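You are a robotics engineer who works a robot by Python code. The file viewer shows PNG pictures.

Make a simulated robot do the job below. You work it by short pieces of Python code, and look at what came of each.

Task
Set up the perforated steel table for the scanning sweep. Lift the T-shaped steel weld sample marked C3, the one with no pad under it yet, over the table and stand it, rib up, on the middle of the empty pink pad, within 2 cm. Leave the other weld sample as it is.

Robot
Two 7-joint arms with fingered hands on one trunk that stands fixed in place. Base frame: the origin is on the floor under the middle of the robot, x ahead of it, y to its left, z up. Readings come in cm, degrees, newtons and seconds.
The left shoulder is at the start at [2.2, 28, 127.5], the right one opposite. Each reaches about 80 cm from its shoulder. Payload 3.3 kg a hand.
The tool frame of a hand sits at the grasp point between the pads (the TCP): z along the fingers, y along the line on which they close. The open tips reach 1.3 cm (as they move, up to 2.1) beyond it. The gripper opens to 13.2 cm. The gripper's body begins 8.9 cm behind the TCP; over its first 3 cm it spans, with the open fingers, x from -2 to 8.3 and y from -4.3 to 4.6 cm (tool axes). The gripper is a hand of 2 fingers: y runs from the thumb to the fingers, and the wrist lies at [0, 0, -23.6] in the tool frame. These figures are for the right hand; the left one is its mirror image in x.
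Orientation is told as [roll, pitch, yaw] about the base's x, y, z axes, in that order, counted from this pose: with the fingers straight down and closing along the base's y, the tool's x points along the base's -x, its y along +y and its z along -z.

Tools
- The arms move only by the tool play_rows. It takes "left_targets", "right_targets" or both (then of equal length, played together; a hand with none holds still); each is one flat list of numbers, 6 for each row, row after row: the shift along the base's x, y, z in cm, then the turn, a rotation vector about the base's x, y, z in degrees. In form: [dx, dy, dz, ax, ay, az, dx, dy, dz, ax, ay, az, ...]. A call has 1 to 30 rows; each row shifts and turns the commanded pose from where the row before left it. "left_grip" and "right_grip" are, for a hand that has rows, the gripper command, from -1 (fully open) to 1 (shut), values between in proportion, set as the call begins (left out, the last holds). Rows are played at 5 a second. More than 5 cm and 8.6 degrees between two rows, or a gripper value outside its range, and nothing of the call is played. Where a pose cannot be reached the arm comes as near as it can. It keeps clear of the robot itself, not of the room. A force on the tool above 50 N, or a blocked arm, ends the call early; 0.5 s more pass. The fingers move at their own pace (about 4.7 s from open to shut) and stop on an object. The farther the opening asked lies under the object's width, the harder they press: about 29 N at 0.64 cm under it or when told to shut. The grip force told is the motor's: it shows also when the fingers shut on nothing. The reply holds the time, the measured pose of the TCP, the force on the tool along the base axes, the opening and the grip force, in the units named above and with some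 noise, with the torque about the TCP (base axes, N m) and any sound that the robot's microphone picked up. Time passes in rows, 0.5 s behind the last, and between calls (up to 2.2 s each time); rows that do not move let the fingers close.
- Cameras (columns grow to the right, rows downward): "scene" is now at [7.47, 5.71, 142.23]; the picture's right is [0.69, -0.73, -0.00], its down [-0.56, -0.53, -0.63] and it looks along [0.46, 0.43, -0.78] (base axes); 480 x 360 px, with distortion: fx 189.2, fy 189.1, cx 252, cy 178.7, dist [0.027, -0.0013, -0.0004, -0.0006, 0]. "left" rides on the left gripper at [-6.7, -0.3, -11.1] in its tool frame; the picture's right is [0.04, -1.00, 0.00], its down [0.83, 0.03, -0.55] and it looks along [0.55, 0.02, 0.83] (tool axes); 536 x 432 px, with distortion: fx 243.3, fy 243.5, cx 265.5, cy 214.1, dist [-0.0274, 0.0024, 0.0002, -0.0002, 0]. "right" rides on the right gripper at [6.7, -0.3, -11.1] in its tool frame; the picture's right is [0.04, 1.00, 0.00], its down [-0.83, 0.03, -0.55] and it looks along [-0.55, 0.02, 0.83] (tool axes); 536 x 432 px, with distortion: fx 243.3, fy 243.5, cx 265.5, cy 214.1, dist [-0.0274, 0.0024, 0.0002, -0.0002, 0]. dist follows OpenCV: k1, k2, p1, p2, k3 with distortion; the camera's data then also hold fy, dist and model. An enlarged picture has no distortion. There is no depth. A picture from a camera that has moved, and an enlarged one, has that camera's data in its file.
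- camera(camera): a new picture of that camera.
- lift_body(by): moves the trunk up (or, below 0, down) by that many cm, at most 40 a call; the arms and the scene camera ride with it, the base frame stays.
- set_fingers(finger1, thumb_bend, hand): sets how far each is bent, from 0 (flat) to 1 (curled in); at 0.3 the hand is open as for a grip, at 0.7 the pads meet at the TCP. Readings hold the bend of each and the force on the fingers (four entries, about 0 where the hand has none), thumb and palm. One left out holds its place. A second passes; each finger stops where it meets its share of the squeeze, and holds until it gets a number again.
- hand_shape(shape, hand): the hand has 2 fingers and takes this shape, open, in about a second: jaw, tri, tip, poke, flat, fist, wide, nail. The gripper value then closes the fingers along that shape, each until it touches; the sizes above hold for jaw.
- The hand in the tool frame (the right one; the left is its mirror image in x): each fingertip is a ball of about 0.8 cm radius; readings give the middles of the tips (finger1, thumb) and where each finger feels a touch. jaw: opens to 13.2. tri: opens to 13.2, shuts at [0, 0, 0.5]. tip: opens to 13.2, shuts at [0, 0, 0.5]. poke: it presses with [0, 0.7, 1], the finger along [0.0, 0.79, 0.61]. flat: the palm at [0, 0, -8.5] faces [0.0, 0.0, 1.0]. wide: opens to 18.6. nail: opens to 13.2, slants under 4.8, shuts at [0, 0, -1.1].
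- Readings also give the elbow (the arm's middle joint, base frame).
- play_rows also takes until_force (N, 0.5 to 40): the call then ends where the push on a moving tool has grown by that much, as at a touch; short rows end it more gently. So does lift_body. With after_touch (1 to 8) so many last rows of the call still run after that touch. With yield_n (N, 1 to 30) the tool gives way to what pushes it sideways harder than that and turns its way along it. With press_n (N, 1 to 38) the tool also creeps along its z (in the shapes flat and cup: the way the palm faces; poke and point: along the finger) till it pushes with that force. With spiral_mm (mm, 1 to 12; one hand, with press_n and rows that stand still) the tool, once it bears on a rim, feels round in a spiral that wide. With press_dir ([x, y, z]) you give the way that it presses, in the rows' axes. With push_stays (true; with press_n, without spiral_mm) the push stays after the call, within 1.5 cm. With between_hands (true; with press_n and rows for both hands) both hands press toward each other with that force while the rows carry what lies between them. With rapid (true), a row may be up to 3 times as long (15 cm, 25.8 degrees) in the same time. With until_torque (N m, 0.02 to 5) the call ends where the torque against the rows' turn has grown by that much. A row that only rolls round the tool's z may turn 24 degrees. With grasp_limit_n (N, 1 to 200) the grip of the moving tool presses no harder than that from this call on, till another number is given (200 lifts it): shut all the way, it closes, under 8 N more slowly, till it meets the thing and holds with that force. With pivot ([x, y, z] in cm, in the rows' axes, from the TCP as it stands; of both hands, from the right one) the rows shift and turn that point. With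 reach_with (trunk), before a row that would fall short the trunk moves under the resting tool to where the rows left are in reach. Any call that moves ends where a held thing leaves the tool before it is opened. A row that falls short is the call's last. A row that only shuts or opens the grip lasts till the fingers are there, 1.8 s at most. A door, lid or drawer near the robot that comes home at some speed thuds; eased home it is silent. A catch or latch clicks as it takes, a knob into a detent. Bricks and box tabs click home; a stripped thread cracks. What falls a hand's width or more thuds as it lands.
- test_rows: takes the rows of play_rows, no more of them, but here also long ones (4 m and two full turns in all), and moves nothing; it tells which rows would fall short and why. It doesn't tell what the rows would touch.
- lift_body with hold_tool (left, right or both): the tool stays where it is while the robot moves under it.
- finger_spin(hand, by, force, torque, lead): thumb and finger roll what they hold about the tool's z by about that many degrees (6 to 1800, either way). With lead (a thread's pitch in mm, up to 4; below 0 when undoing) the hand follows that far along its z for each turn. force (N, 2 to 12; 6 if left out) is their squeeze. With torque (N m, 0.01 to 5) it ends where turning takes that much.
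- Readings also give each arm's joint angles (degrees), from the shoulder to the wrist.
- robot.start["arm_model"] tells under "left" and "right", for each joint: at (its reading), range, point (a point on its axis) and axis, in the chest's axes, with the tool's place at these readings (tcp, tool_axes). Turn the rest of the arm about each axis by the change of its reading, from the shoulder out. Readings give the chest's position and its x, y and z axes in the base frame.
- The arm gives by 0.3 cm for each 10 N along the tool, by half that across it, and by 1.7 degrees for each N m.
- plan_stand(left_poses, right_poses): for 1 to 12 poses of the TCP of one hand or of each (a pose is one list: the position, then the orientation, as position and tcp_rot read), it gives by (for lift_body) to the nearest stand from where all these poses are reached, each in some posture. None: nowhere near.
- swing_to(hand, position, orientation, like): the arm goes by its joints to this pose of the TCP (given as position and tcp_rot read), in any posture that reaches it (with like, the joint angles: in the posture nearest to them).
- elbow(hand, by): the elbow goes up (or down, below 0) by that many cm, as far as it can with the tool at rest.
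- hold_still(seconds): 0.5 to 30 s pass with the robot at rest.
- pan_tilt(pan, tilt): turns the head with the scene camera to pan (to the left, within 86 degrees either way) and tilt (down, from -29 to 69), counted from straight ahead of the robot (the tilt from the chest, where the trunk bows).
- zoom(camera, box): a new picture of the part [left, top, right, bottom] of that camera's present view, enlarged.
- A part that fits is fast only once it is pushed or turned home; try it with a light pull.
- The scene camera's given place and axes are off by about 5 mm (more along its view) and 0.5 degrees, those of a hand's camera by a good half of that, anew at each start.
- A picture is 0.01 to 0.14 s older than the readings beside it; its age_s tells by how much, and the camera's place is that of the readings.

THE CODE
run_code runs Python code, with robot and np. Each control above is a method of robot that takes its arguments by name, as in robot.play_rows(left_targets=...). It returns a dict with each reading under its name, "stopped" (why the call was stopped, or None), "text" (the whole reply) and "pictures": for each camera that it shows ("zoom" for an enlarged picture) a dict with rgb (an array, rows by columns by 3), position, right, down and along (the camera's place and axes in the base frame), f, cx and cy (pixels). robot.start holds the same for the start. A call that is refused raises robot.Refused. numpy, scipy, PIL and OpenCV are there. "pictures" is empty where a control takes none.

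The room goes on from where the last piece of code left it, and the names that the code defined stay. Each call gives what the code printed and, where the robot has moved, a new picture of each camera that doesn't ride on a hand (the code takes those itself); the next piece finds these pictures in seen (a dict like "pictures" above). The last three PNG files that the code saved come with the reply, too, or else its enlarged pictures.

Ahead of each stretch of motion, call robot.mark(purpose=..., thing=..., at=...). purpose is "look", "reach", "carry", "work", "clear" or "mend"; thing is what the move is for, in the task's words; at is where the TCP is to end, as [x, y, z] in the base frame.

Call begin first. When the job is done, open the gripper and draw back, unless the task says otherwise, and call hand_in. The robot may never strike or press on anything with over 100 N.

Request:
begin()

```text
The code runs in /workdir/runs/start0.
clock: 0.0
left_position: [31.3, 44.74, 110.21]
left_tcp_rot: [-0.1, 0.0, 0.0]
left_contact_force: [-0.9, 0.6, 0.7]
left_wrist_torque: [0.01, 0.0, -0.04]
left_opening: 13.2
left_grasp_force: 0.1
left_shape: jaw
left_bend: [0.3, 0.3]
left_finger forces: [0.1, 0.1, 0.0, 0.1, 0.0, 0.0]
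left_fingertips: [[-0.01, 7.38, 0.49], [0.03, -7.52, 0.48]]
left_joint angles: [-15.7, 133.3, 12.4, 115.1, -62.2, 32.8, -135.3]
left_elbow: [10.61, 48.85, 146.48]
right_position: [34.69, 0.17, 111.09]
right_tcp_rot: [-0.1, 0.1, 0.2]
right_contact_force: [0.3, 0.0, 0.5]
right_wrist_torque: [-0.02, -0.01, 0.02]
right_opening: 13.18
right_grasp_force: 0.1
right_shape: jaw
right_bend: [0.3, 0.3]
right_finger forces: [0.1, 0.0, 0.0, 0.0, 0.0, 0.0]
right_fingertips: [[0.05, 7.4, 0.51], [0.02, -7.52, 0.47]]
right_joint angles: [122.0, -11.2, -98.8, 78.5, -81.4, 33.1, 89.7]
right_elbow: [26.12, -19.93, 141.58]
trunk travel left (down, up): [-55.6, 20.5]
chest position: [0.64, 0.26, 127.35]
chest axes: [[0.9999, 0.0004, -0.0128], [-0.0004, 1.0, -0.0022], [0.0128, 0.0022, 0.9999]]
head pan, tilt: [43.4, 50.6]
at 0 s; pictures: scene
```

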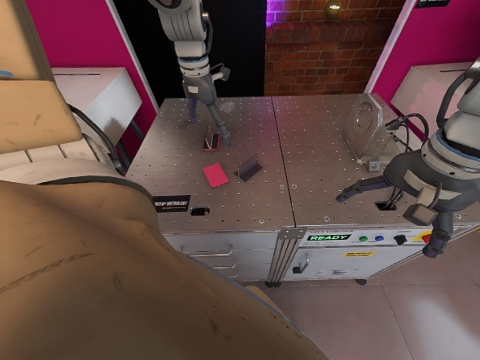

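```python
from PIL import Image
import cv2
def save(p,name,s=1):
    im=Image.fromarray(np.asarray(p['rgb']).astype(np.uint8))
    if s!=1: im=im.resize((int(im.width*s),int(im.height*s)),Image.LANCZOS)
    im.save(name)
z=robot.zoom(camera='scene',box=[180,110,290,200])
pz=z['pictures']['zoom']
print({k:v for k,v in pz.items() if k!='rgb'}, pz['rgb'].shape)
save(pz,'z.png')
l=robot.camera(camera='left')['pictures']['left']
print({k:v for k,v in l.items() if k!='rgb'})
save(l,'l.png',2)
r=robot.camera(camera='right')['pictures']['right']
save(r,'r.png',2)
print(robot.start.keys())
print(robot.start['arm_model'])
```

```text
{'position': array([  7.47,   5.71, 142.23]), 'right': array([ 6.867e-01, -7.269e-01, -6.000e-04]), 'down': array([-0.5638, -0.5322, -0.6316]), 'along': array([ 0.4588,  0.4341, -0.7753]), 'f': 755.7, 'cx': 307.1, 'cy': 273.3, 'age_s': 0.045} (358, 480, 3)
{'position': array([ 38.15,  44.48, 121.31]), 'right': array([-3.990e-02, -9.992e-01,  1.000e-04]), 'down': array([-0.8325,  0.0332,  0.553 ]), 'along': array([-0.5526,  0.0219, -0.8332]), 'f': 243.3, 'cx': 265.5, 'cy': 214.1, 'fy': 243.5, 'dist': array([-0.0274,  0.0024,  0.0002, -0.0002,  0.    ]), 'model': 'radial', 'age_s': 0.053}
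dict_keys(['stopped', 'text', 'clock', 'left_position', 'left_tcp_rot', 'left_contact_force', 'left_wrist_torque', 'left_opening', 'left_grasp_force', 'left_shape', 'left_bend', 'left_finger forces', 'left_fingertips', 'left_joint angles', 'left_elbow', 'right_position', 'right_tcp_rot', 'right_contact_force', 'right_wrist_torque', 'right_opening', 'right_grasp_force', 'right_shape', 'right_bend', 'right_finger forces', 'right_fingertips', 'right_joint angles', 'right_elbow', 'trunk travel left (down, up)', 'chest position', 'chest axes', 'head pan, tilt', 'pictures', 'arm_model'])
{'left': {'at': [-15.69, 133.31, 12.41, 115.08, -62.19, 32.84, -135.28], 'range': [[-66.0, 170.0], [-23.0, 147.0], [-147.0, 147.0], [2.0, 144.0], [-84.0, 84.0], [-115.0, 115.0], [-172.0, 172.0]], 'point': [[1.6, 21.14, 0.14], [1.6, 27.74, 0.15], [3.2, 34.09, 5.94], [9.72, 48.48, 19.13], [27.46, 41.43, 13.15], [30.25, 44.17, 7.25], [30.33, 44.19, 1.75]], 'axis': [[0.0, -1.0, -0.0022], [0.9636, 0.0006, -0.2674], [-0.1834, -0.7262, -0.6625], [0.017, 0.6715, -0.7408], [-0.5827, -0.5954, -0.5531], [-0.7107, 0.7034, -0.0084], [-0.015, -0.0032, 0.9999]], 'slides': [False, False, False, False, False, False, False], 'tcp': [30.6, 44.25, -16.38], 'tool_axes': [[-0.9999, -0.0002, -0.015], [-0.0002, 1.0, 0.0032], [0.015, 0.0032, -0.9999]]}, 'right': {'at': [122.03, -11.16, -98.8, 78.48, -81.44, 33.1, 89.74], 'range': [[-66.0, 170.0], [-23.0, 147.0], [-147.0, 147.0], [2.0, 144.0], [-84.0, 84.0], [-115.0, 115.0], [-172.0, 172.0]], 'point': [[1.6, -21.69, 0.05], [1.6, -28.3, 0.03], [8.85, -26.62, 4.6], [25.54, -19.95, 14.62], [29.61, -0.38, 13.83], [33.57, -0.37, 7.96], [33.65, -0.36, 2.46]], 'axis': [[0.0, -1.0, -0.0022], [0.5331, 0.0019, -0.8461], [0.8301, 0.1925, 0.5234], [-0.5519, 0.1482, 0.8207], [0.8294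, -0.005, 0.5586], [0.0038, 1.0, 0.0033], [0.015, 0.0032, -0.9999]], 'slides': [False, False, False, False, False, False, False], 'tcp': [33.92, -0.3, -15.68], 'tool_axes': [[-0.9999, -0.0006, -0.015], [-0.0007, 1.0, 0.0032], [0.015, 0.0032, -0.9999]]}}
at 0 s; pictures: z.png, l.png, r.png
```

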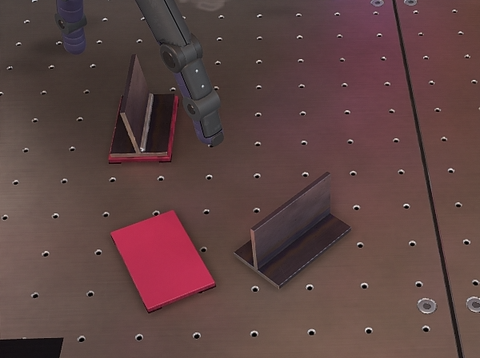

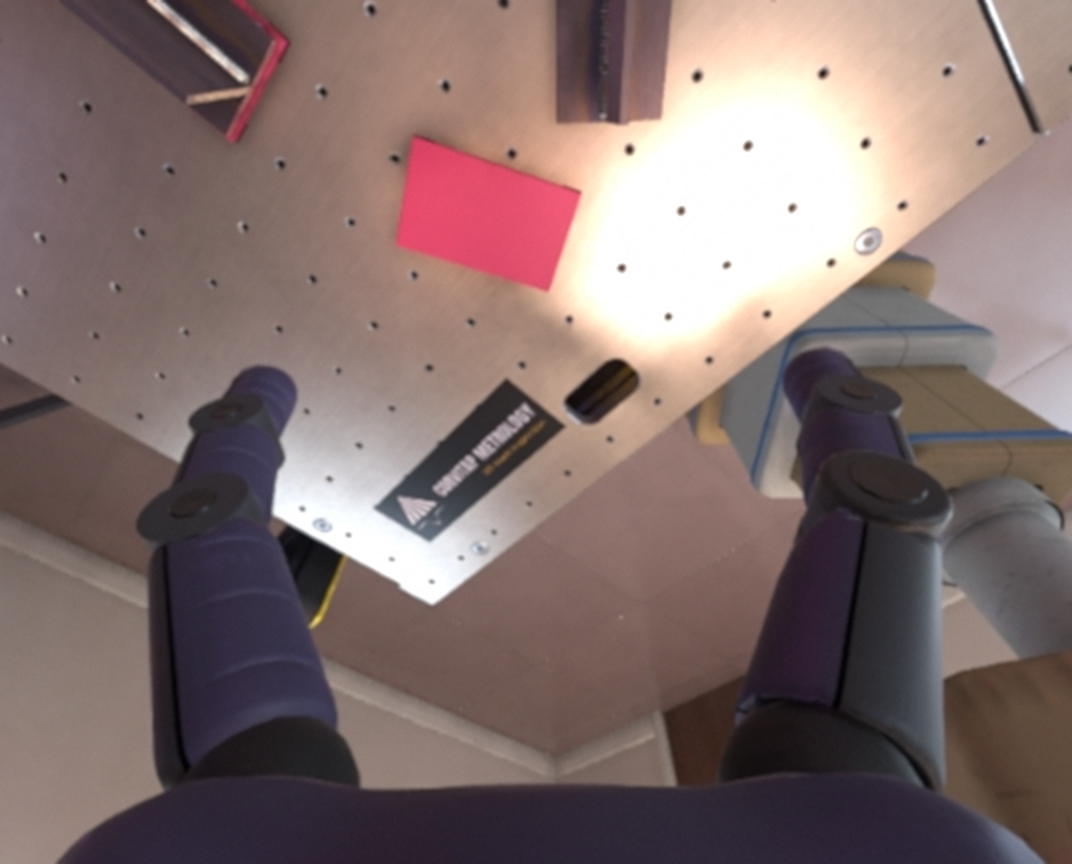

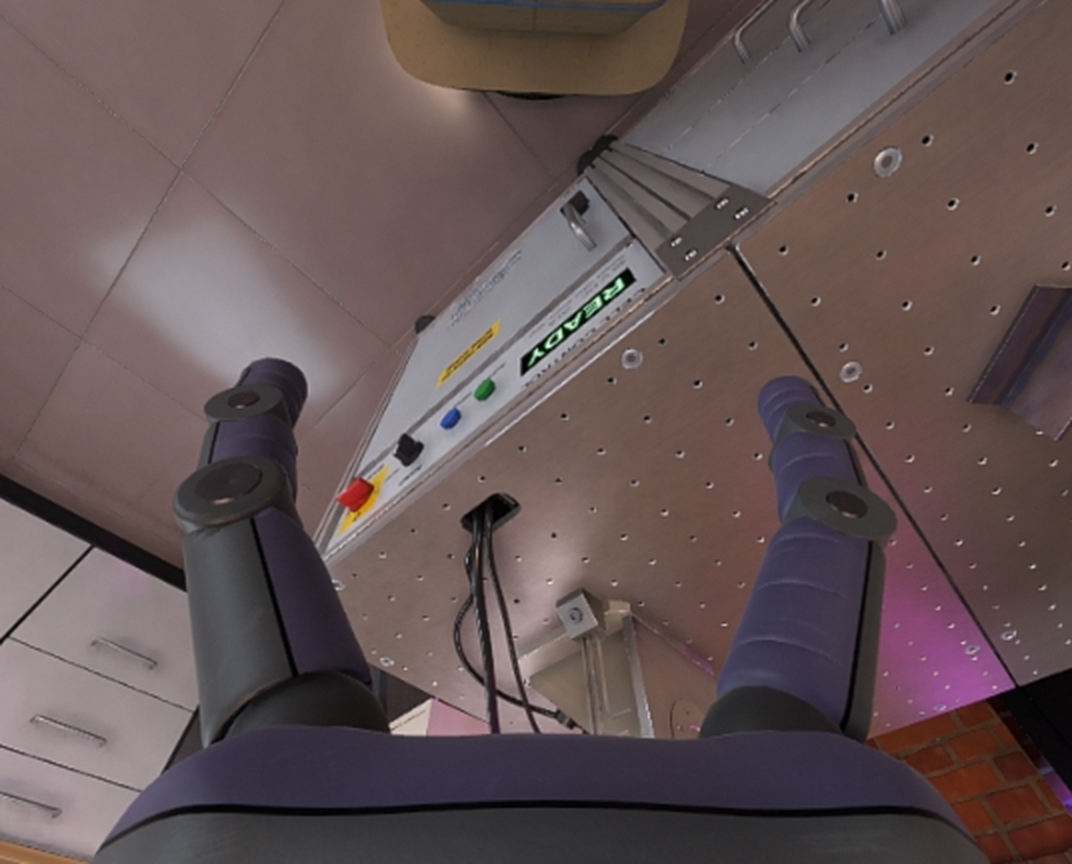

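```python
z1=robot.zoom(camera='scene',box=[198,145,278,205])['pictures']['zoom']
z2=robot.zoom(camera='left',box=[180,0,360,160])['pictures']['zoom']
z3=robot.zoom(camera='right',box=[446,130,536,230])['pictures']['zoom']
for n,p in (('z1',z1),('z2',z2),('z3',z3)):
    save(p,n+'.png',2); print({k:v for k,v in p.items() if k!='rgb'}, p['rgb'].shape)
```

```text
{'position': array([  7.47,   5.71, 142.23]), 'right': array([ 6.867e-01, -7.269e-01, -6.000e-04]), 'down': array([-0.5638, -0.5322, -0.6316]), 'along': array([ 0.4588,  0.4341, -0.7753]), 'f': 1130.9, 'cx': 323.1, 'cy': 201.1, 'age_s': 0.045} (358, 480, 3)
{'position': array([ 38.15,  44.48, 121.31]), 'right': array([-3.990e-02, -9.992e-01,  1.000e-04]), 'down': array([-0.8325,  0.0332,  0.553 ]), 'along': array([-0.5526,  0.0219, -0.8332]), 'f': 638.7, 'cx': 255.5, 'cy': 575.9, 'age_s': 0.053} (434, 536, 3)
{'position': array([ 2.7930e+01, -7.0000e-02,  1.2224e+02]), 'right': array([-0.0435,  0.999 , -0.001 ]), 'down': array([0.8325, 0.0368, 0.5529]), 'along': array([ 0.5524,  0.0232, -0.8333]), 'f': 1019.6, 'cx': -670.0, 'cy': 365.3, 'age_s': 0.028} (434, 536, 3)
at 0 s; pictures: z1.png, z2.png, z3.png
```

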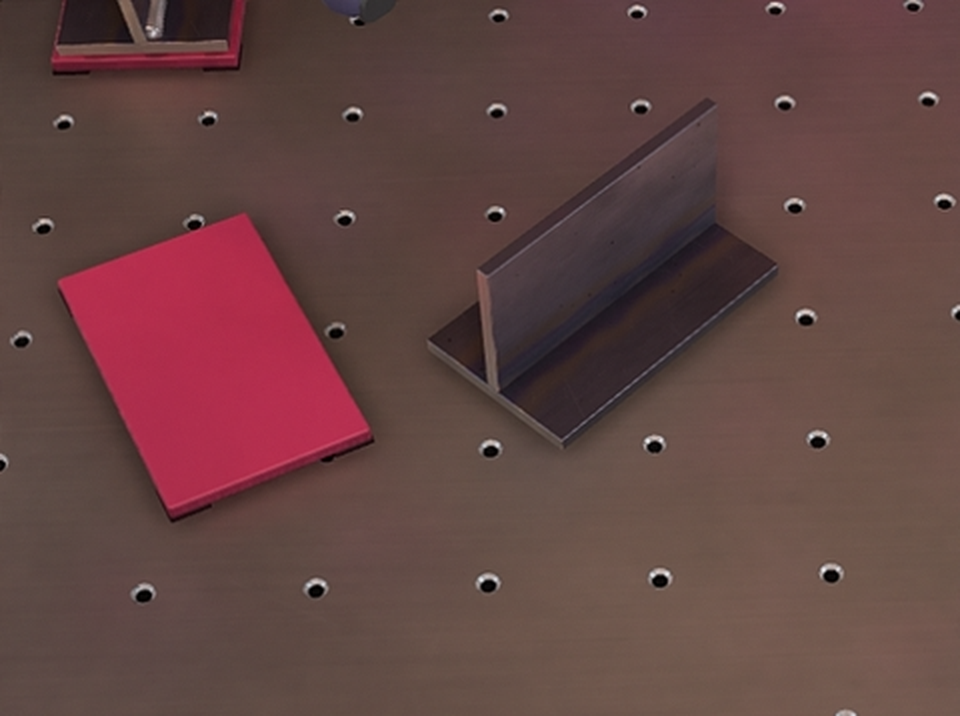

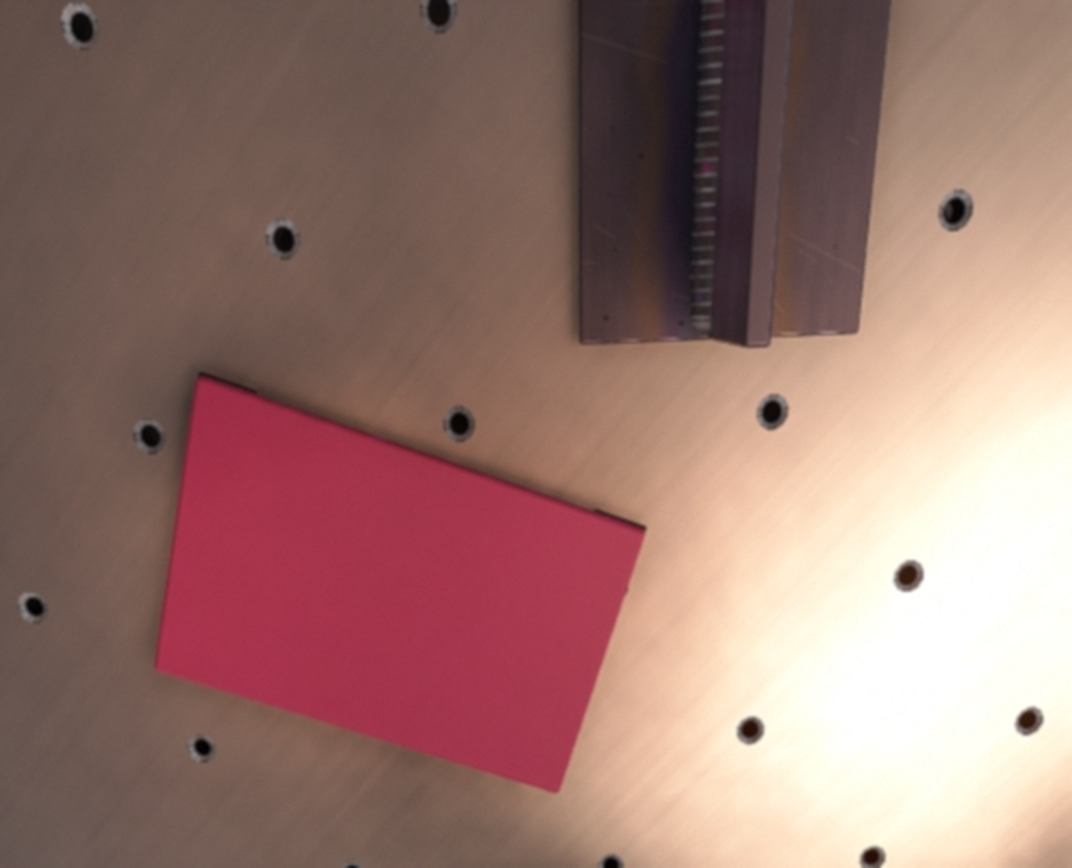

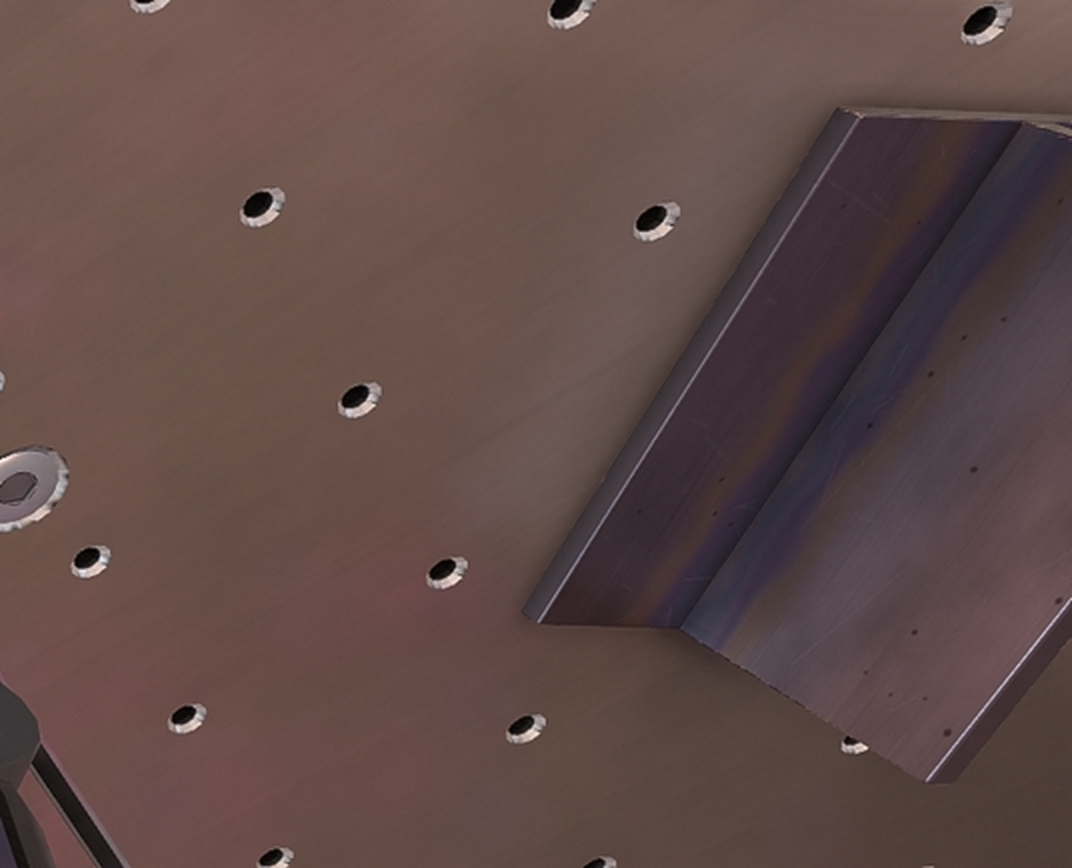

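```python
def ray(p,u,v,s=2):
    u=(u+.5)/s-.5; v=(v+.5)/s-.5
    if 'dist' in p:
        K=np.array([[p['f'],0,p['cx']],[0,p.get('fy',p['f']),p['cy']],[0,0,1]])
        x,y=cv2.undistortPoints(np.array([[[u,v]]],float),K,np.array(p['dist']))[0,0]
    else: x=(u-p['cx'])/p['f']; y=(v-p['cy'])/p['f']
    d=x*np.array(p['right'])+y*np.array(p['down'])+np.array(p['along'])
    return np.array(p['position'],float),d/np.linalg.norm(d)
def tri(*rs):
    A=np.zeros((3,3));b=np.zeros(3)
    for o,d in rs:
        M=np.eye(3)-np.outer(d,d);A+=M;b+=M@o
    X=np.linalg.solve(A,b)
    return X.round(2),[round(float(np.linalg.norm(np.cross(X-o,d))),2) for o,d in rs]
def onz(r,z):
    o,d=r; return (o+d*(z-o[2])/d[2]).round(2)
P={'padB':[(z1,246,213),(z2,200,375)],'padC':[(z1,372,430),(z2,645,529)],'padD':[(z1,168,509),(z2,558,793)],'padA':[(z1,58,282),(z2,156,667)],
'b_lx_hy':[(z1,428,341),(z2,582,343)],'b_lx_ly':[(z1,563,441),(z2,858,331),(z3,859,116)],'b_hx_ly':[(z1,778,264),(z3,540,622)],
'r_lx_hy':[(z1,478,268),(z2,749,346)],'r_lx_ly':[(z1,489,275),(z2,770,345)],'r_hx_ly':[(z1,716,103),(z3,927,780)],'r_hx_hy':[(z1,706,97),(z3,955,781)],
'h1':[(z1,490,449),(z2,772,411),(z3,986,22)],'h2':[(z1,654,445),(z2,956,209),(z3,656,220)],'h3':[(z1,336,331),(z2,459,424)],'h4':[(z1,344,218),(z2,283,239)],'h5':[(z1,194,223),(z2,149,436)],'h6':[(z1,806,317),(z3,447,572)]}
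for k,v in P.items(): print(k,*tri(*[ray(*a) for a in v]))
```

```text
padB [36.91 51.8  87.21] [0.24, 0.24]
padC [33.37 41.6  87.56] [0.22, 0.22]
padD [27.08 43.79 87.56] [0.19, 0.19]
padA [30.64 54.04 87.06] [0.17, 0.17]
b_lx_hy [37.16 43.08 87.41] [0.26, 0.26]
b_lx_ly [36.92 37.   87.96] [0.17, 0.45, 0.34]
b_hx_ly [46.12 36.5  88.76] [0.05, 0.05]
r_lx_hy [37.11 40.23 93.06] [0.27, 0.27]
r_lx_ly [37.13 39.82 93.04] [0.25, 0.25]
r_hx_ly [46.28 39.51 93.67] [0.1, 0.1]
r_hx_hy [46.2  39.86 93.76] [0.09, 0.09]
h1 [35.44 38.69 87.42] [0.16, 0.45, 0.33]
h2 [38.98 35.09 87.55] [0.19, 0.5, 0.36]
h3 [35.68 45.95 86.84] [0.23, 0.23]
h4 [39.35 49.63 86.71] [0.27, 0.27]
h5 [35.74 53.36 86.49] [0.2, 0.2]
h6 [45.36 34.61 88.3 ] [0.04, 0.04]
at 0 s; pictures: none, as the robot has not moved
```

```python
from scipy.optimize import least_squares
from scipy.spatial.transform import Rotation as Rot
def proj(p,X,corr=None):
    R=np.array([p['right'],p['down'],p['along']],float);o=np.array(p['position'],float)
    c=(np.atleast_2d(X)-o)@R.T
    if corr is not None: c=Rot.from_rotvec(np.radians(corr[3:])).apply(c-corr[:3])
    x=c[:,0]/c[:,2];y=c[:,1]/c[:,2]
    if 'dist' in p:
        k1,k2,p1,p2,k3=p['dist'];r2=x*x+y*y;g=1+k1*r2+k2*r2*r2
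        x,y=x*g+2*p1*x*y+p2*(r2+2*x*x),y*g+p1*(r2+2*y*y)+2*p2*x*y
    return np.c_[x*p['f']+p['cx'],y*p.get('fy',p['f'])+p['cy']]
za=robot.zoom(camera='scene',box=[160,120,300,228])['pictures']['zoom']
zb=robot.zoom(camera='left',box=[100,0,440,250])['pictures']['zoom']
zc=robot.zoom(camera='right',box=[380,30,536,250])['pictures']['zoom']
for n,p in (('za',za),('zb',zb),('zc',zc)):
    save(p,n+'.png',2); print({k:v for k,v in p.items() if k!='rgb'}, p['rgb'].shape)
```

```text
{'position': array([  7.47,   5.71, 142.23]), 'right': array([ 6.867e-01, -7.269e-01, -6.000e-04]), 'down': array([-0.5638, -0.5322, -0.6316]), 'along': array([ 0.4588,  0.4341, -0.7753]), 'f': 629.6, 'cx': 312.2, 'cy': 194.6, 'age_s': 0.045} (358, 480, 3)
{'position': array([ 38.15,  44.48, 121.31]), 'right': array([-3.990e-02, -9.992e-01,  1.000e-04]), 'down': array([-0.8325,  0.0332,  0.553 ]), 'along': array([-0.5526,  0.0219, -0.8332]), 'f': 370.8, 'cx': 260.5, 'cy': 355.0, 'age_s': 0.053} (434, 536, 3)
{'position': array([ 2.7930e+01, -7.0000e-02,  1.2224e+02]), 'right': array([-0.0435,  0.999 , -0.001 ]), 'down': array([0.8325, 0.0368, 0.5529]), 'along': array([ 0.5524,  0.0232, -0.8333]), 'f': 459.3, 'cx': -7.3, 'cy': 363.9, 'age_s': 0.028} (434, 536, 3)
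at 0 s; pictures: za.png, zb.png, zc.png
```

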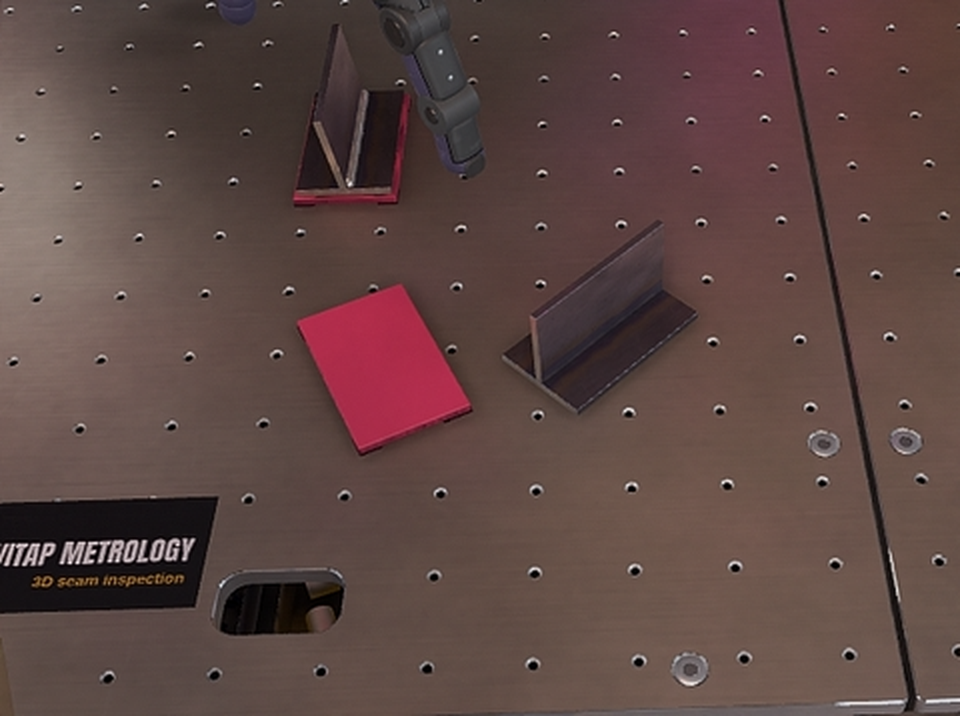

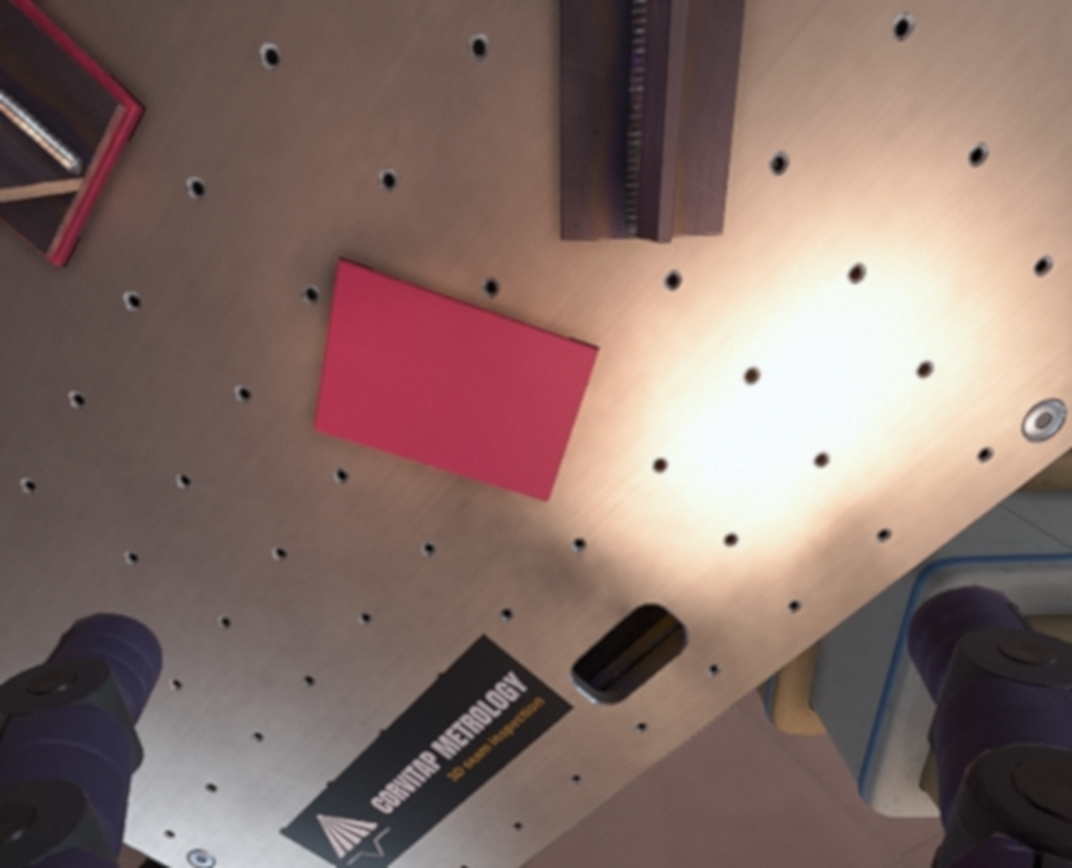

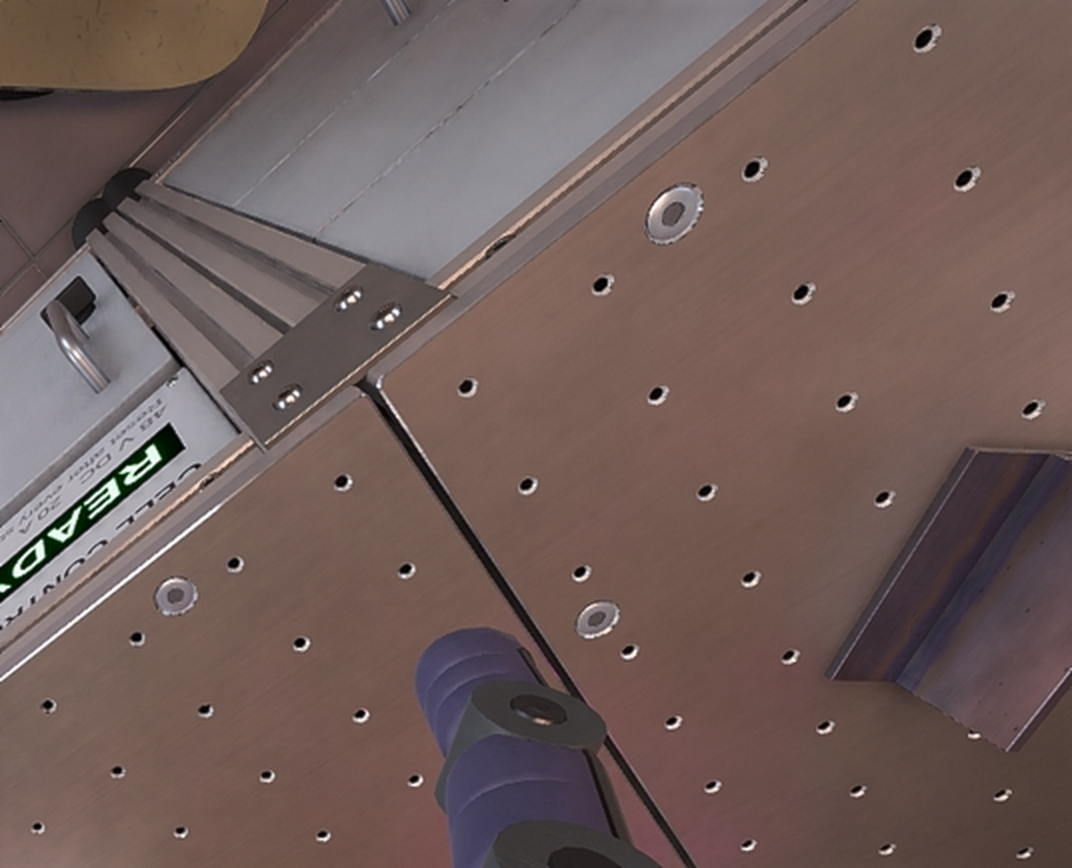

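```python
Ha={(0,0):(538,415),(1,0):(629,412),(2,0):(720,409),(3,0):(810,407),(-3,0):(263,423),(-4,0):(171,425),(-5,0):(80,428),(0,-1):(536,490),(1,-1):(632,487),(2,-1):(727,484),(3,-1):(822,481),(-1,-1):(440,492),(-2,-1):(345,495),(-3,-1):(248,498),(0,-2):(535,572),(1,-2):(635,569),(2,-2):(735,566),(3,-2):(835,563),(-1,-2):(434,575),(0,-3):(533,664),(1,-3):(639,660),(2,-3):(744,657),(3,-3):(850,654),(-1,-3):(427,667),(-2,-3):(321,670),(-3,-3):(214,673),(-4,-3):(108,677),(-1,1):(452,349),(2,1):(713,341),(3,1):(799,339),(-3,1):(277,354),(-4,1):(189,356),(-5,1):(101,358),(0,2):(540,284),(-1,2):(457,286),(-2,2):(373,288),(-3,2):(289,290),(2,2):(707,279),(3,2):(790,277),(0,3):(541,226),(1,3):(621,224),(2,3):(701,222),(3,3):(781,220),(-1,3):(461,228),(-2,3):(381,231),(-3,3):(300,233)}
Hb={(0,0):(673,280),(1,0):(779,163),(2,0):(902,27),(0,-1):(752,375),(1,-1):(857,273),(2,-1):(978,154),(-1,-1):(660,465),(-2,-1):(579,544),(-3,-1):(507,614),(0,-2):(822,460),(1,-2):(925,369),(2,-2):(1043,265),(-1,-2):(731,540),(0,-3):(884,535),(1,-3):(985,454),(-1,-3):(794,606),(-2,-3):(714,670),(-1,1):(491,287),(-3,1):(342,475),(-4,1):(280,553),(-3,0):(429,548),(-1,2):(389,180),(0,2):(479,46),(-2,2):(311,294),(-3,2):(243,394),(-1,3):(270,56),(-2,3):(196,188),(-3,3):(132,301)}
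Hc={(0,0):(1033,409),(1,0):(884,498),(2,0):(750,578),(3,0):(629,651),(0,-1):(1002,301),(1,-1):(847,402),(2,-1):(707,492),(3,-1):(581,573),(0,-2):(967,179),(1,-2):(803,293),(2,-2):(658,394),(3,-2):(528,486),(0,-3):(927,38),(1,-3):(755,169),(2,-3):(603,285),(3,-3):(468,387),(2,1):(791,656),(3,1):(673,722),(2,2):(825,726),(3,2):(712,787),(2,3):(857,791),(3,3):(748,845),(1,4):(1003,795)}
def grid(g,ij):
    ij=np.array(ij,float);a=np.radians(g[3]);e1=np.array([np.cos(a),np.sin(a),0]);e2=np.array([-np.sin(a),np.cos(a),0])
    return g[:3]+g[4]*(ij[:,:1]*e1+ij[:,1:]*e2)
def res(x):
    g=x[:5];out=[]
    for k,(p,H,sp,sr) in enumerate(((za,Ha,[.4,.4,.7],.4),(zb,Hb,[.25,.25,.35],.25),(zc,Hc,[.25,.25,.35],.25))):
        c=x[5+6*k:11+6*k]
        uv=(np.array(list(H.values()))+.5)/2-.5
        out+=[((proj(p,grid(g,list(H.keys())),c)-uv)/.5).ravel(),c[:3]/sp,c[3:]/sr]
    return np.concatenate(out)
s=least_squares(res,np.r_[35.4,38.7,87,-45,5,np.zeros(18)])
print(s.x[:5].round(3),s.x[5:].reshape(3,6).round(2),np.sqrt(np.mean(s.fun**2)))
print(np.sqrt(np.diag(np.linalg.inv(s.jac.T@s.jac)))[:5])
G=s.x[:5];CS,CL,CR=s.x[5:].reshape(3,6)
def fix(p,c):
    q=dict(p);R=np.array([p['right'],p['down'],p['along']],float)
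    q['position']=np.array(p['position'])+R.T@c[:3]
    R2=Rot.from_rotvec(np.radians(c[3:])).as_matrix()@R
    q['right'],q['down'],q['along']=R2
    return q
F={id(z1):fix(z1,CS),id(z2):fix(z2,CL),id(z3):fix(z3,CR)}
X={}
for k,v in P.items():
    X[k],e=tri(*[ray(F[id(a[0])],*a[1:]) for a in v]);print(k,X[k],e)
```

```text
[ 35.518  38.932  87.793 -45.049   4.991] [[ 0.26 -0.09  0.58 -0.3   0.27 -0.37]
 [-0.1   0.07  0.48  0.21  0.03  0.34]
 [-0.09  0.16 -0.25  0.13  0.09 -0.4 ]] 0.4176105517276857
[0.19381421 0.21659362 0.3238313  0.15433395 0.03673163]
padB [36.66 51.57 88.33] [0.01, 0.01]
padC [33.28 41.76 88.29] [0.02, 0.02]
padD [27.15 43.89 88.36] [0.02, 0.02]
padA [30.58 53.73 88.23] [0.02, 0.02]
b_lx_hy [36.97 43.2  88.17] [0.01, 0.01]
b_lx_ly [36.98 37.26 88.25] [0.04, 0.02, 0.03]
b_hx_ly [46.79 37.16 88.42] [0.01, 0.01]
r_lx_hy [36.96 40.41 93.6 ] [0.01, 0.01]
r_lx_ly [36.98 40.01 93.57] [0.04, 0.04]
r_hx_ly [46.84 40.01 93.58] [0.01, 0.01]
r_hx_hy [46.77 40.36 93.68] [0.01, 0.01]
h1 [35.51 38.93 87.77] [0.02, 0.0, 0.02]
h2 [39.03 35.38 87.78] [0.03, 0.01, 0.03]
h3 [35.51 45.98 87.73] [0.01, 0.01]
h4 [39.04 49.51 87.74] [0.0, 0.0]
h5 [35.51 53.06 87.69] [0.01, 0.01]
h6 [46.03 35.29 87.91] [0.01, 0.01]
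at 0 s; pictures: none, as the robot has not moved
```

```python
padc=np.mean([X[k] for k in ('padA','padB','padC','padD')],0)
d=(X['padB']-X['padC'])+(X['padA']-X['padD']);padyaw=np.degrees(np.arctan2(d[1],d[0]))
ribc=np.mean([X[k] for k in X if k.startswith('r_')],0)
print(padc,padyaw,ribc)
fa=fix(za,CS)
print('other pad',[onz(ray(fa,*uv),88.35) for uv in ((293,198),(399,196),(411,90))],'rib',[onz(ray(fa,*uv),94.2) for uv in ((318,122),(337,25))])
t=robot.test_rows(left_targets=[10.6,-4.55,-11,0,0,0, 0,0,-7.6,0,0,0, 0,0,5,0,0,0, -10,7.5,0,0,0,71, 0,0,-4.4,0,0,0, 0,0,14,0,0,0])
print(t['text'])
```

```text
[31.9175 47.7375 88.3025] 70.88547982153591 [41.8875 40.1975 93.6075]
other pad [array([36.89, 62.42, 88.35]), array([41.56, 57.64, 88.35]), array([49.14, 65.33, 88.35])] rib [array([38.86, 60.56, 94.2 ]), array([45.82, 67.52, 94.2 ])]
every row is in reach
left fingertips at the last pose, as now bent (base frame): [[24.8, 50.0, 105.9], [38.9, 45.1, 105.9]]
at 0 s; pictures: scene
```

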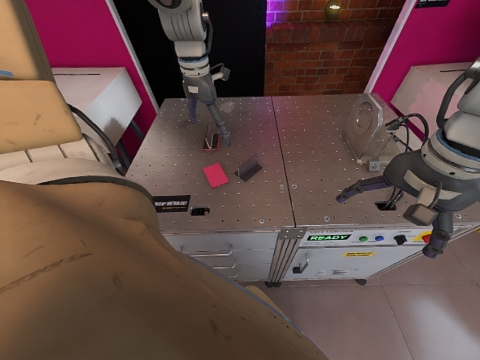

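```python
def ease(n):
    t=np.linspace(0,1,n+1);return t*t*(3-2*t)
def rows(pts,yaws=None):
    pts=np.array(pts,float);D=np.zeros((len(pts)-1,6));D[:,:3]=np.diff(pts,axis=0)
    if yaws is not None: D[:,5]=np.diff(yaws)
    return [float(v) for v in D.ravel()]
def bez(cs,ts):
    from math import comb
    cs=np.array(cs,float);n=len(cs)-1
    return np.array([sum(comb(n,i)*t**i*(1-t)**(n-i)*cs[i] for i in range(n+1)) for t in ts])
def show(r):
    print(r['stopped'],{k:r[k] for k in r if k.startswith('left_') or k=='clock'})
p0=np.array(robot.start['left_position']);p1=np.array([41.9,40.2,98.5])
robot.mark(purpose='reach',thing='T-shaped steel weld sample C3',at=[41.9,40.2,91.4])
e=ease(11)
r=robot.play_rows(left_targets=rows(bez([p0,[41.9,40.2,106],p1],e),-0.3*e),left_grip=0.35)
print(r['text'])
l1=robot.camera(camera='left')['pictures']['left'];save(l1,'l1.png',2)
```

```text
clock: 2.9
left_position: [41.97, 40.3, 98.71]
left_tcp_rot: [-0.1, 0.0, 0.0]
left_contact_force: [0.7, 1.0, 0.2]
left_wrist_torque: [-0.03, -0.04, 0.0]
left_opening: 4.26
left_grasp_force: 0.0
left_shape: jaw
left_bend: [0.57, 0.57]
left_finger forces: [0.0, 0.0, 0.0, 0.1, 0.0, 0.1]
left_fingertips: [[0.01, 2.93, 0.6], [0.02, -2.99, 0.41]]
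left_joint angles: [-54.5, 142.7, 28.7, 92.9, -50.4, 25.2, -130.2]
left_elbow: [23.25, 44.67, 139.36]
right_position: [34.7, 0.17, 111.09]
right_tcp_rot: [-0.1, 0.1, 0.2]
right_contact_force: [-0.5, -0.6, 0.8]
right_wrist_torque: [-0.01, -0.02, 0.0]
right_opening: 13.18
right_grasp_force: 0.0
right_shape: jaw
right_bend: [0.3, 0.3]
right_finger forces: [0.0, 0.0, 0.0, 0.0, 0.1, 0.1]
right_fingertips: [[0.05, 7.4, 0.51], [0.02, -7.52, 0.47]]
right_joint angles: [122.1, -11.3, -98.8, 78.4, -81.5, 33.2, 89.8]
right_elbow: [26.12, -19.93, 141.58]
left joints allow a turn about the tool's z of: [40.0, -310.0]
trunk travel left (down, up): [-55.6, 20.5]
chest position: [0.82, 0.26, 127.41]
chest axes: [[0.9999, 0.0, -0.0135], [0.0, 1.0, -0.0019], [0.0135, 0.0019, 0.9999]]
head pan, tilt: [43.4, 50.6]
at 3 s; pictures: scene, l1.png
```

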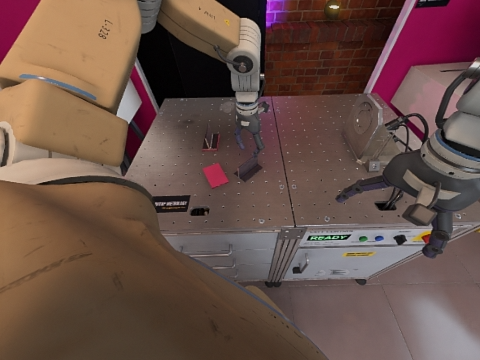

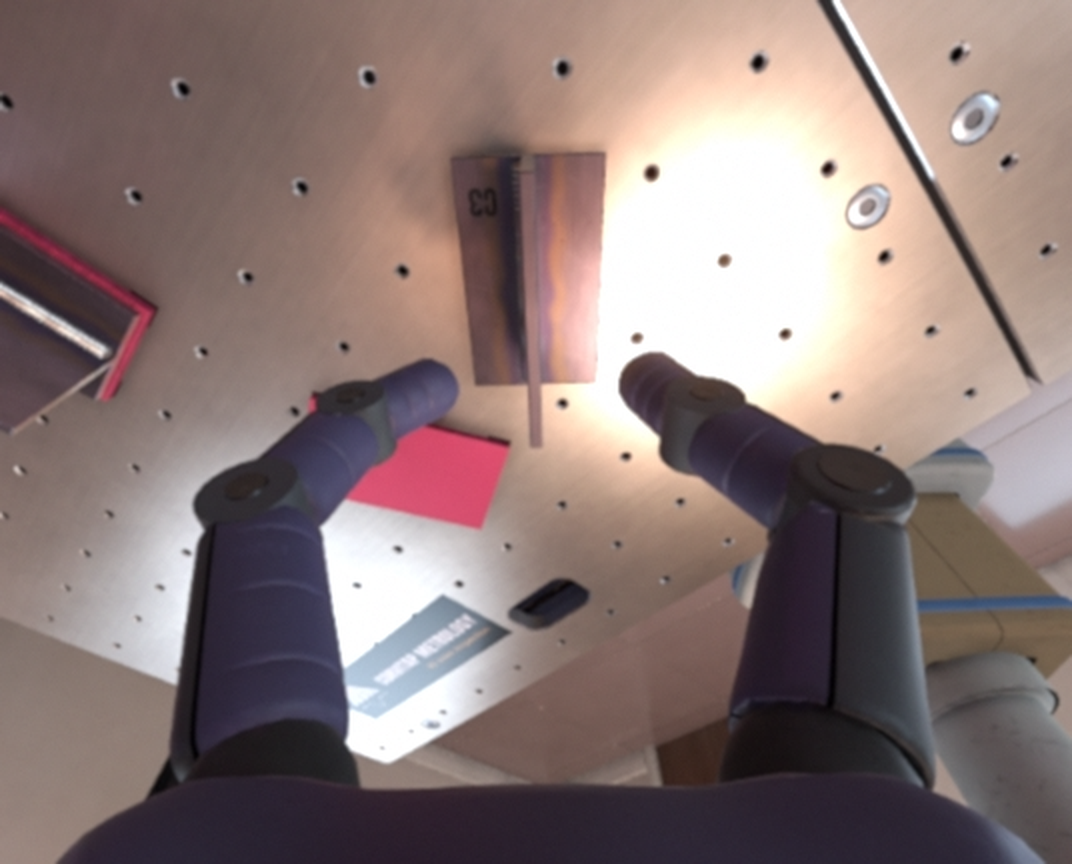

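```python
fl=fix(l1,CL)
for k in X: print(k,((proj(fl,X[k])[0]+.5)*2-.5).round(0))
print('grid',((proj(fl,grid(G,[(0,0),(1,0),(2,0),(2,1),(2,2),(1,3),(0,2)]))+.5)*2-.5).round(0))
print('base',[onz(ray(fl,*uv),88.2) for uv in ((451,157),(606,152),(595,381),(475,385))])
print('rib',[onz(ray(fl,*uv),93.6) for uv in ((527,156),(536,446))])
T=np.array(r['left_position']);tips=[T+np.array(t)*[-1,1,-1] for t in r['left_fingertips']]
print(((proj(fl,np.array(tips))+.5)*2-.5).round(0),((proj(l1,np.array(tips))+.5)*2-.5).round(0))
print(tri(ray(fl,536,446),ray(F[id(z2)],760,346)),tri(ray(fl,562,403),ray(F[id(z2)],772,411)))
```

```text
padB [310. 395.]
padC [510. 444.]
padD [481. 529.]
padA [304. 488.]
b_lx_hy [477. 383.]
b_lx_ly [598. 380.]
b_hx_ly [611. 152.]
r_lx_hy [534. 446.]
r_lx_ly [544. 445.]
r_hx_ly [536. 168.]
r_hx_hy [524. 171.]
h1 [563. 402.]
h2 [638. 336.]
h3 [427. 405.]
h4 [342. 345.]
h5 [293. 409.]
h6 [655. 171.]
grid [[563. 402.]
 [637. 335.]
 [726. 257.]
 [652. 169.]
 [563.  62.]
 [367.  71.]
 [402. 268.]]
base [array([46.8 , 43.23, 88.2 ]), array([46.77, 37.31, 88.2 ]), array([36.89, 37.37, 88.2 ]), array([36.87, 43.28, 88.2 ])]
rib [array([47.15, 40.26, 93.6 ]), array([36.98, 40.31, 93.6 ])]
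[[422. 397.]
 [647. 394.]] [[422. 403.]
 [639. 399.]]
(array([36.96, 40.27, 93.6 ]), [0.05, 0.05]) (array([35.52, 38.97, 87.93]), [0.01, 0.01])
at 3 s; pictures: none, as the robot has not moved
```

```python
robot.mark(purpose='reach',thing='T-shaped steel weld sample C3',at=[41.85,40.28,91.4])
p0=np.array(r['left_position']);p1=np.array([41.85,40.28,91.4]);e=ease(7)
r=robot.play_rows(left_targets=rows(bez([p0,p1],e),-0.2*e),left_grip=0.62)
show(r)
if r['stopped'] is None:
    r=robot.play_rows(left_targets=[0]*6,left_grip=1)
    print(r['text'])
l2=robot.camera(camera='left')['pictures']['left'];save(l2,'l2.png',2)
save(robot.zoom(camera='scene',box=[198,135,288,203])['pictures']['zoom'],'s2.png',2)
```

```text
stopped in row 7 (left hand): the force on the tool passed its limit at 53 N (the readings are from after the stop); the commanded pose is now the measured one {'clock': 4.8, 'left_position': [42.47, 40.56, 93.02], 'left_tcp_rot': [0.2, -0.1, -0.3], 'left_contact_force': [0.2, -0.2, 0.2], 'left_wrist_torque': [-0.01, 0.07, 0.01], 'left_opening': 6.47, 'left_grasp_force': 0.1, 'left_shape': 'jaw', 'left_bend': [0.49, 0.61], 'left_finger forces': [0.0, 0.0, 0.1, 0.1, 0.0, 0.0], 'left_fingertips': [[0.0, 4.01, 1.07], [-0.03, -2.23, 0.34]], 'left_joint angles': [-63.1, 143.6, 27.3, 89.3, -43.7, 21.1, -130.1], 'left_elbow': [25.44, 44.46, 136.12]}
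at 5 s; hardest force stop 53 N; pictures: scene, l2.png, s2.png
```

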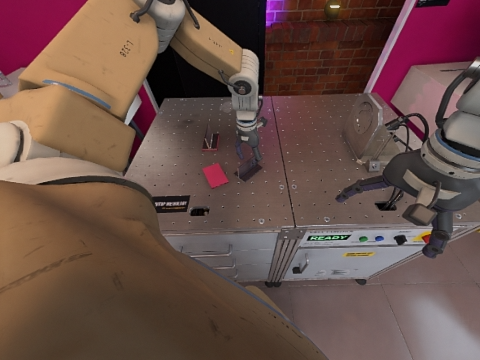

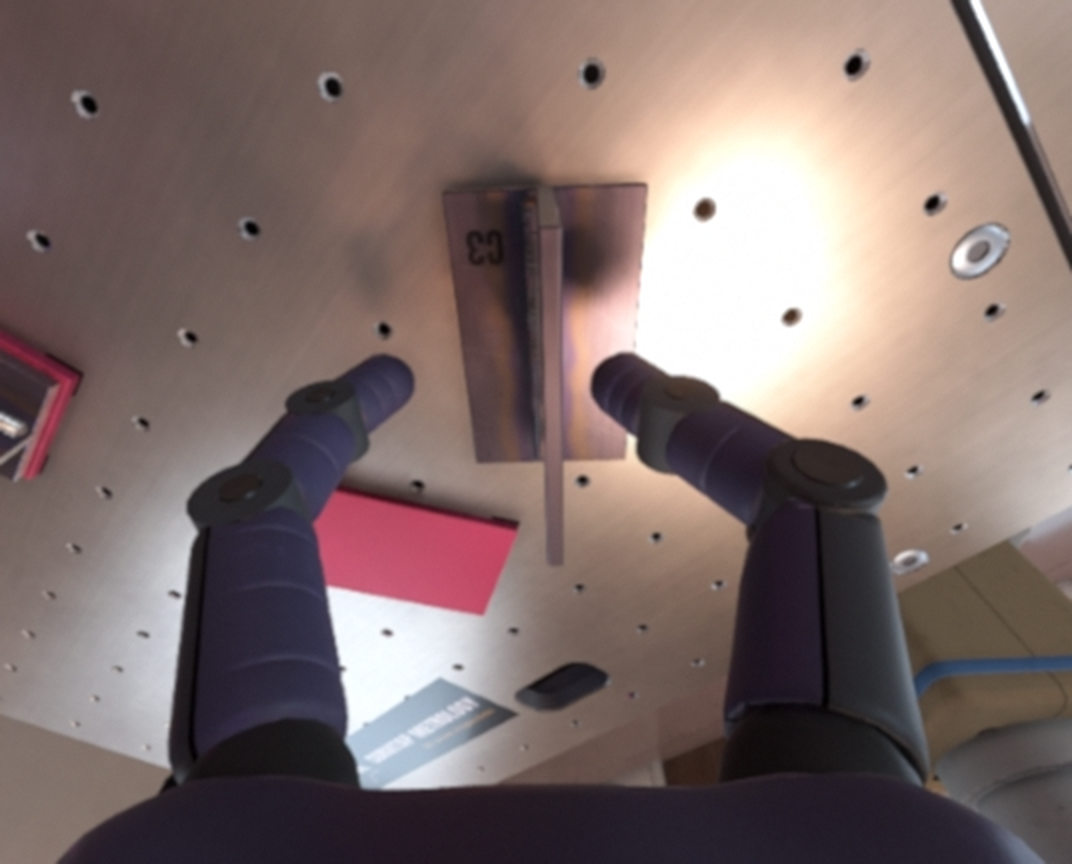

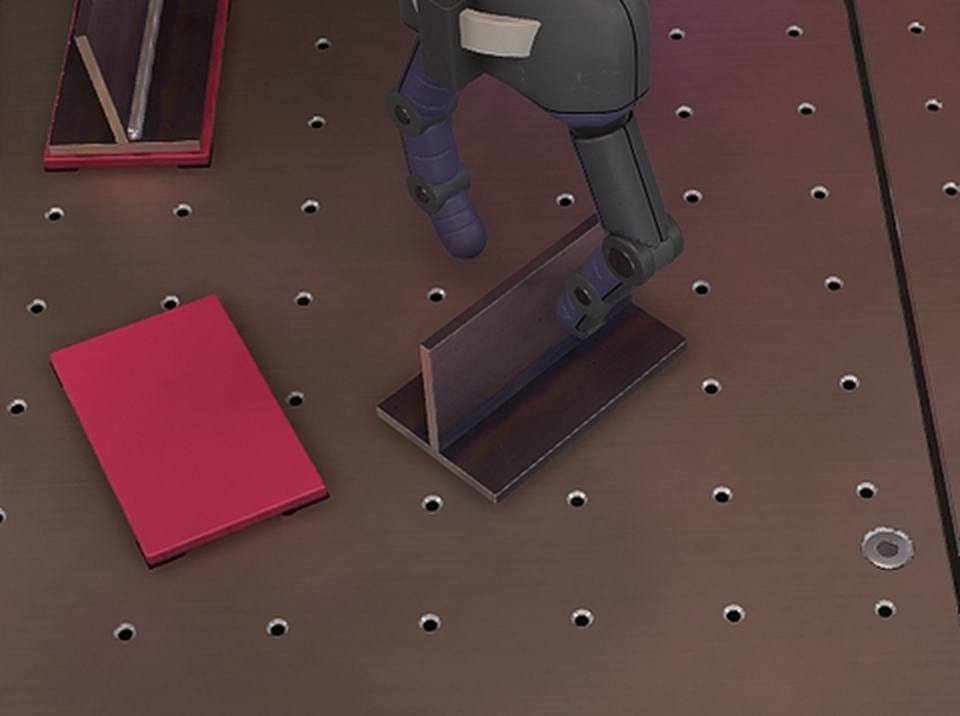

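```python
print(r['text'])
fl=fix(l2,CL)
print('grid',((proj(fl,grid(G,[(0,0),(2,0),(2,1),(2,2),(1,3),(0,2)]))+.5)*2-.5).round(0))
print('base',[onz(ray(fl,*uv),88.2) for uv in ((443,191),(647,183),(625,458),(476,462))])
print('rib',[onz(ray(fl,*uv),93.6) for uv in ((551,226),(555,564))])
a=robot.zoom(camera='left',box=[160,70,360,300])['pictures']['zoom'];save(a,'a.png',2)
b=robot.zoom(camera='scene',box=[220,135,280,190])['pictures']['zoom'];save(b,'b.png',2)
c=robot.camera(camera='right')['pictures']['right'];save(c,'c.png',2)
print({k:v for k,v in b.items() if k!='rgb'})
```

```text
clock: 4.8
left_position: [42.47, 40.56, 93.02]
left_tcp_rot: [0.2, -0.1, -0.3]
left_contact_force: [0.2, -0.2, 0.2]
left_wrist_torque: [-0.01, 0.07, 0.01]
left_opening: 6.47
left_grasp_force: 0.1
left_shape: jaw
left_bend: [0.49, 0.61]
left_finger forces: [0.0, 0.0, 0.1, 0.1, 0.0, 0.0]
left_fingertips: [[0.0, 4.01, 1.07], [-0.03, -2.23, 0.34]]
left_joint angles: [-63.1, 143.6, 27.3, 89.3, -43.7, 21.1, -130.1]
left_elbow: [25.44, 44.46, 136.12]
right_position: [35.0, 0.32, 111.03]
right_tcp_rot: [-0.1, 0.3, 0.0]
right_contact_force: [0.3, 0.6, -0.1]
right_wrist_torque: [-0.03, -0.01, 0.01]
right_opening: 13.18
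right_grasp_force: 0.0
right_shape: jaw
right_bend: [0.3, 0.3]
right_finger forces: [0.1, 0.0, 0.1, 0.0, 0.0, 0.0]
right_fingertips: [[0.05, 7.4, 0.51], [0.02, -7.52, 0.47]]
right_joint angles: [122.1, -11.7, -99.3, 77.3, -81.4, 33.6, 89.0]
right_elbow: [26.45, -19.34, 141.58]
left joints allow a turn about the tool's z of: [40.0, -300.0]
trunk travel left (down, up): [-55.7, 20.4]
chest position: [0.91, 0.35, 127.28]
chest axes: [[0.9999, -0.0006, -0.0146], [0.0006, 1.0, -0.0018], [0.0146, 0.0018, 0.9999]]
head pan, tilt: [43.3, 50.6]
stops so far: 1, the hardest at 53 N
stopped in row 7 (left hand): the force on the tool passed its limit at 53 N (the readings are from after the stop); the commanded pose is now the measured one
grid [[582. 475.]
 [791. 309.]
 [704. 201.]
 [592.  64.]
 [332.  78.]
 [384. 323.]]
base [array([46.72, 43.26, 88.2 ]), array([46.71, 37.27, 88.2 ]), array([36.65, 37.26, 88.2 ]), array([36.68, 43.31, 88.2 ])]
rib [array([46.67, 40.25, 93.6 ]), array([36.69, 40.29, 93.6 ])]
{'position': array([  7.66,   5.75, 142.2 ]), 'right': array([ 0.6863, -0.7274, -0.0011]), 'down': array([-0.5649, -0.532 , -0.6307]), 'along': array([ 0.4582,  0.4335, -0.776 ]), 'f': 1234.2, 'cx': 252.9, 'cy': 284.4, 'age_s': 0.03}
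at 5 s; pictures: a.png, b.png, c.png
```

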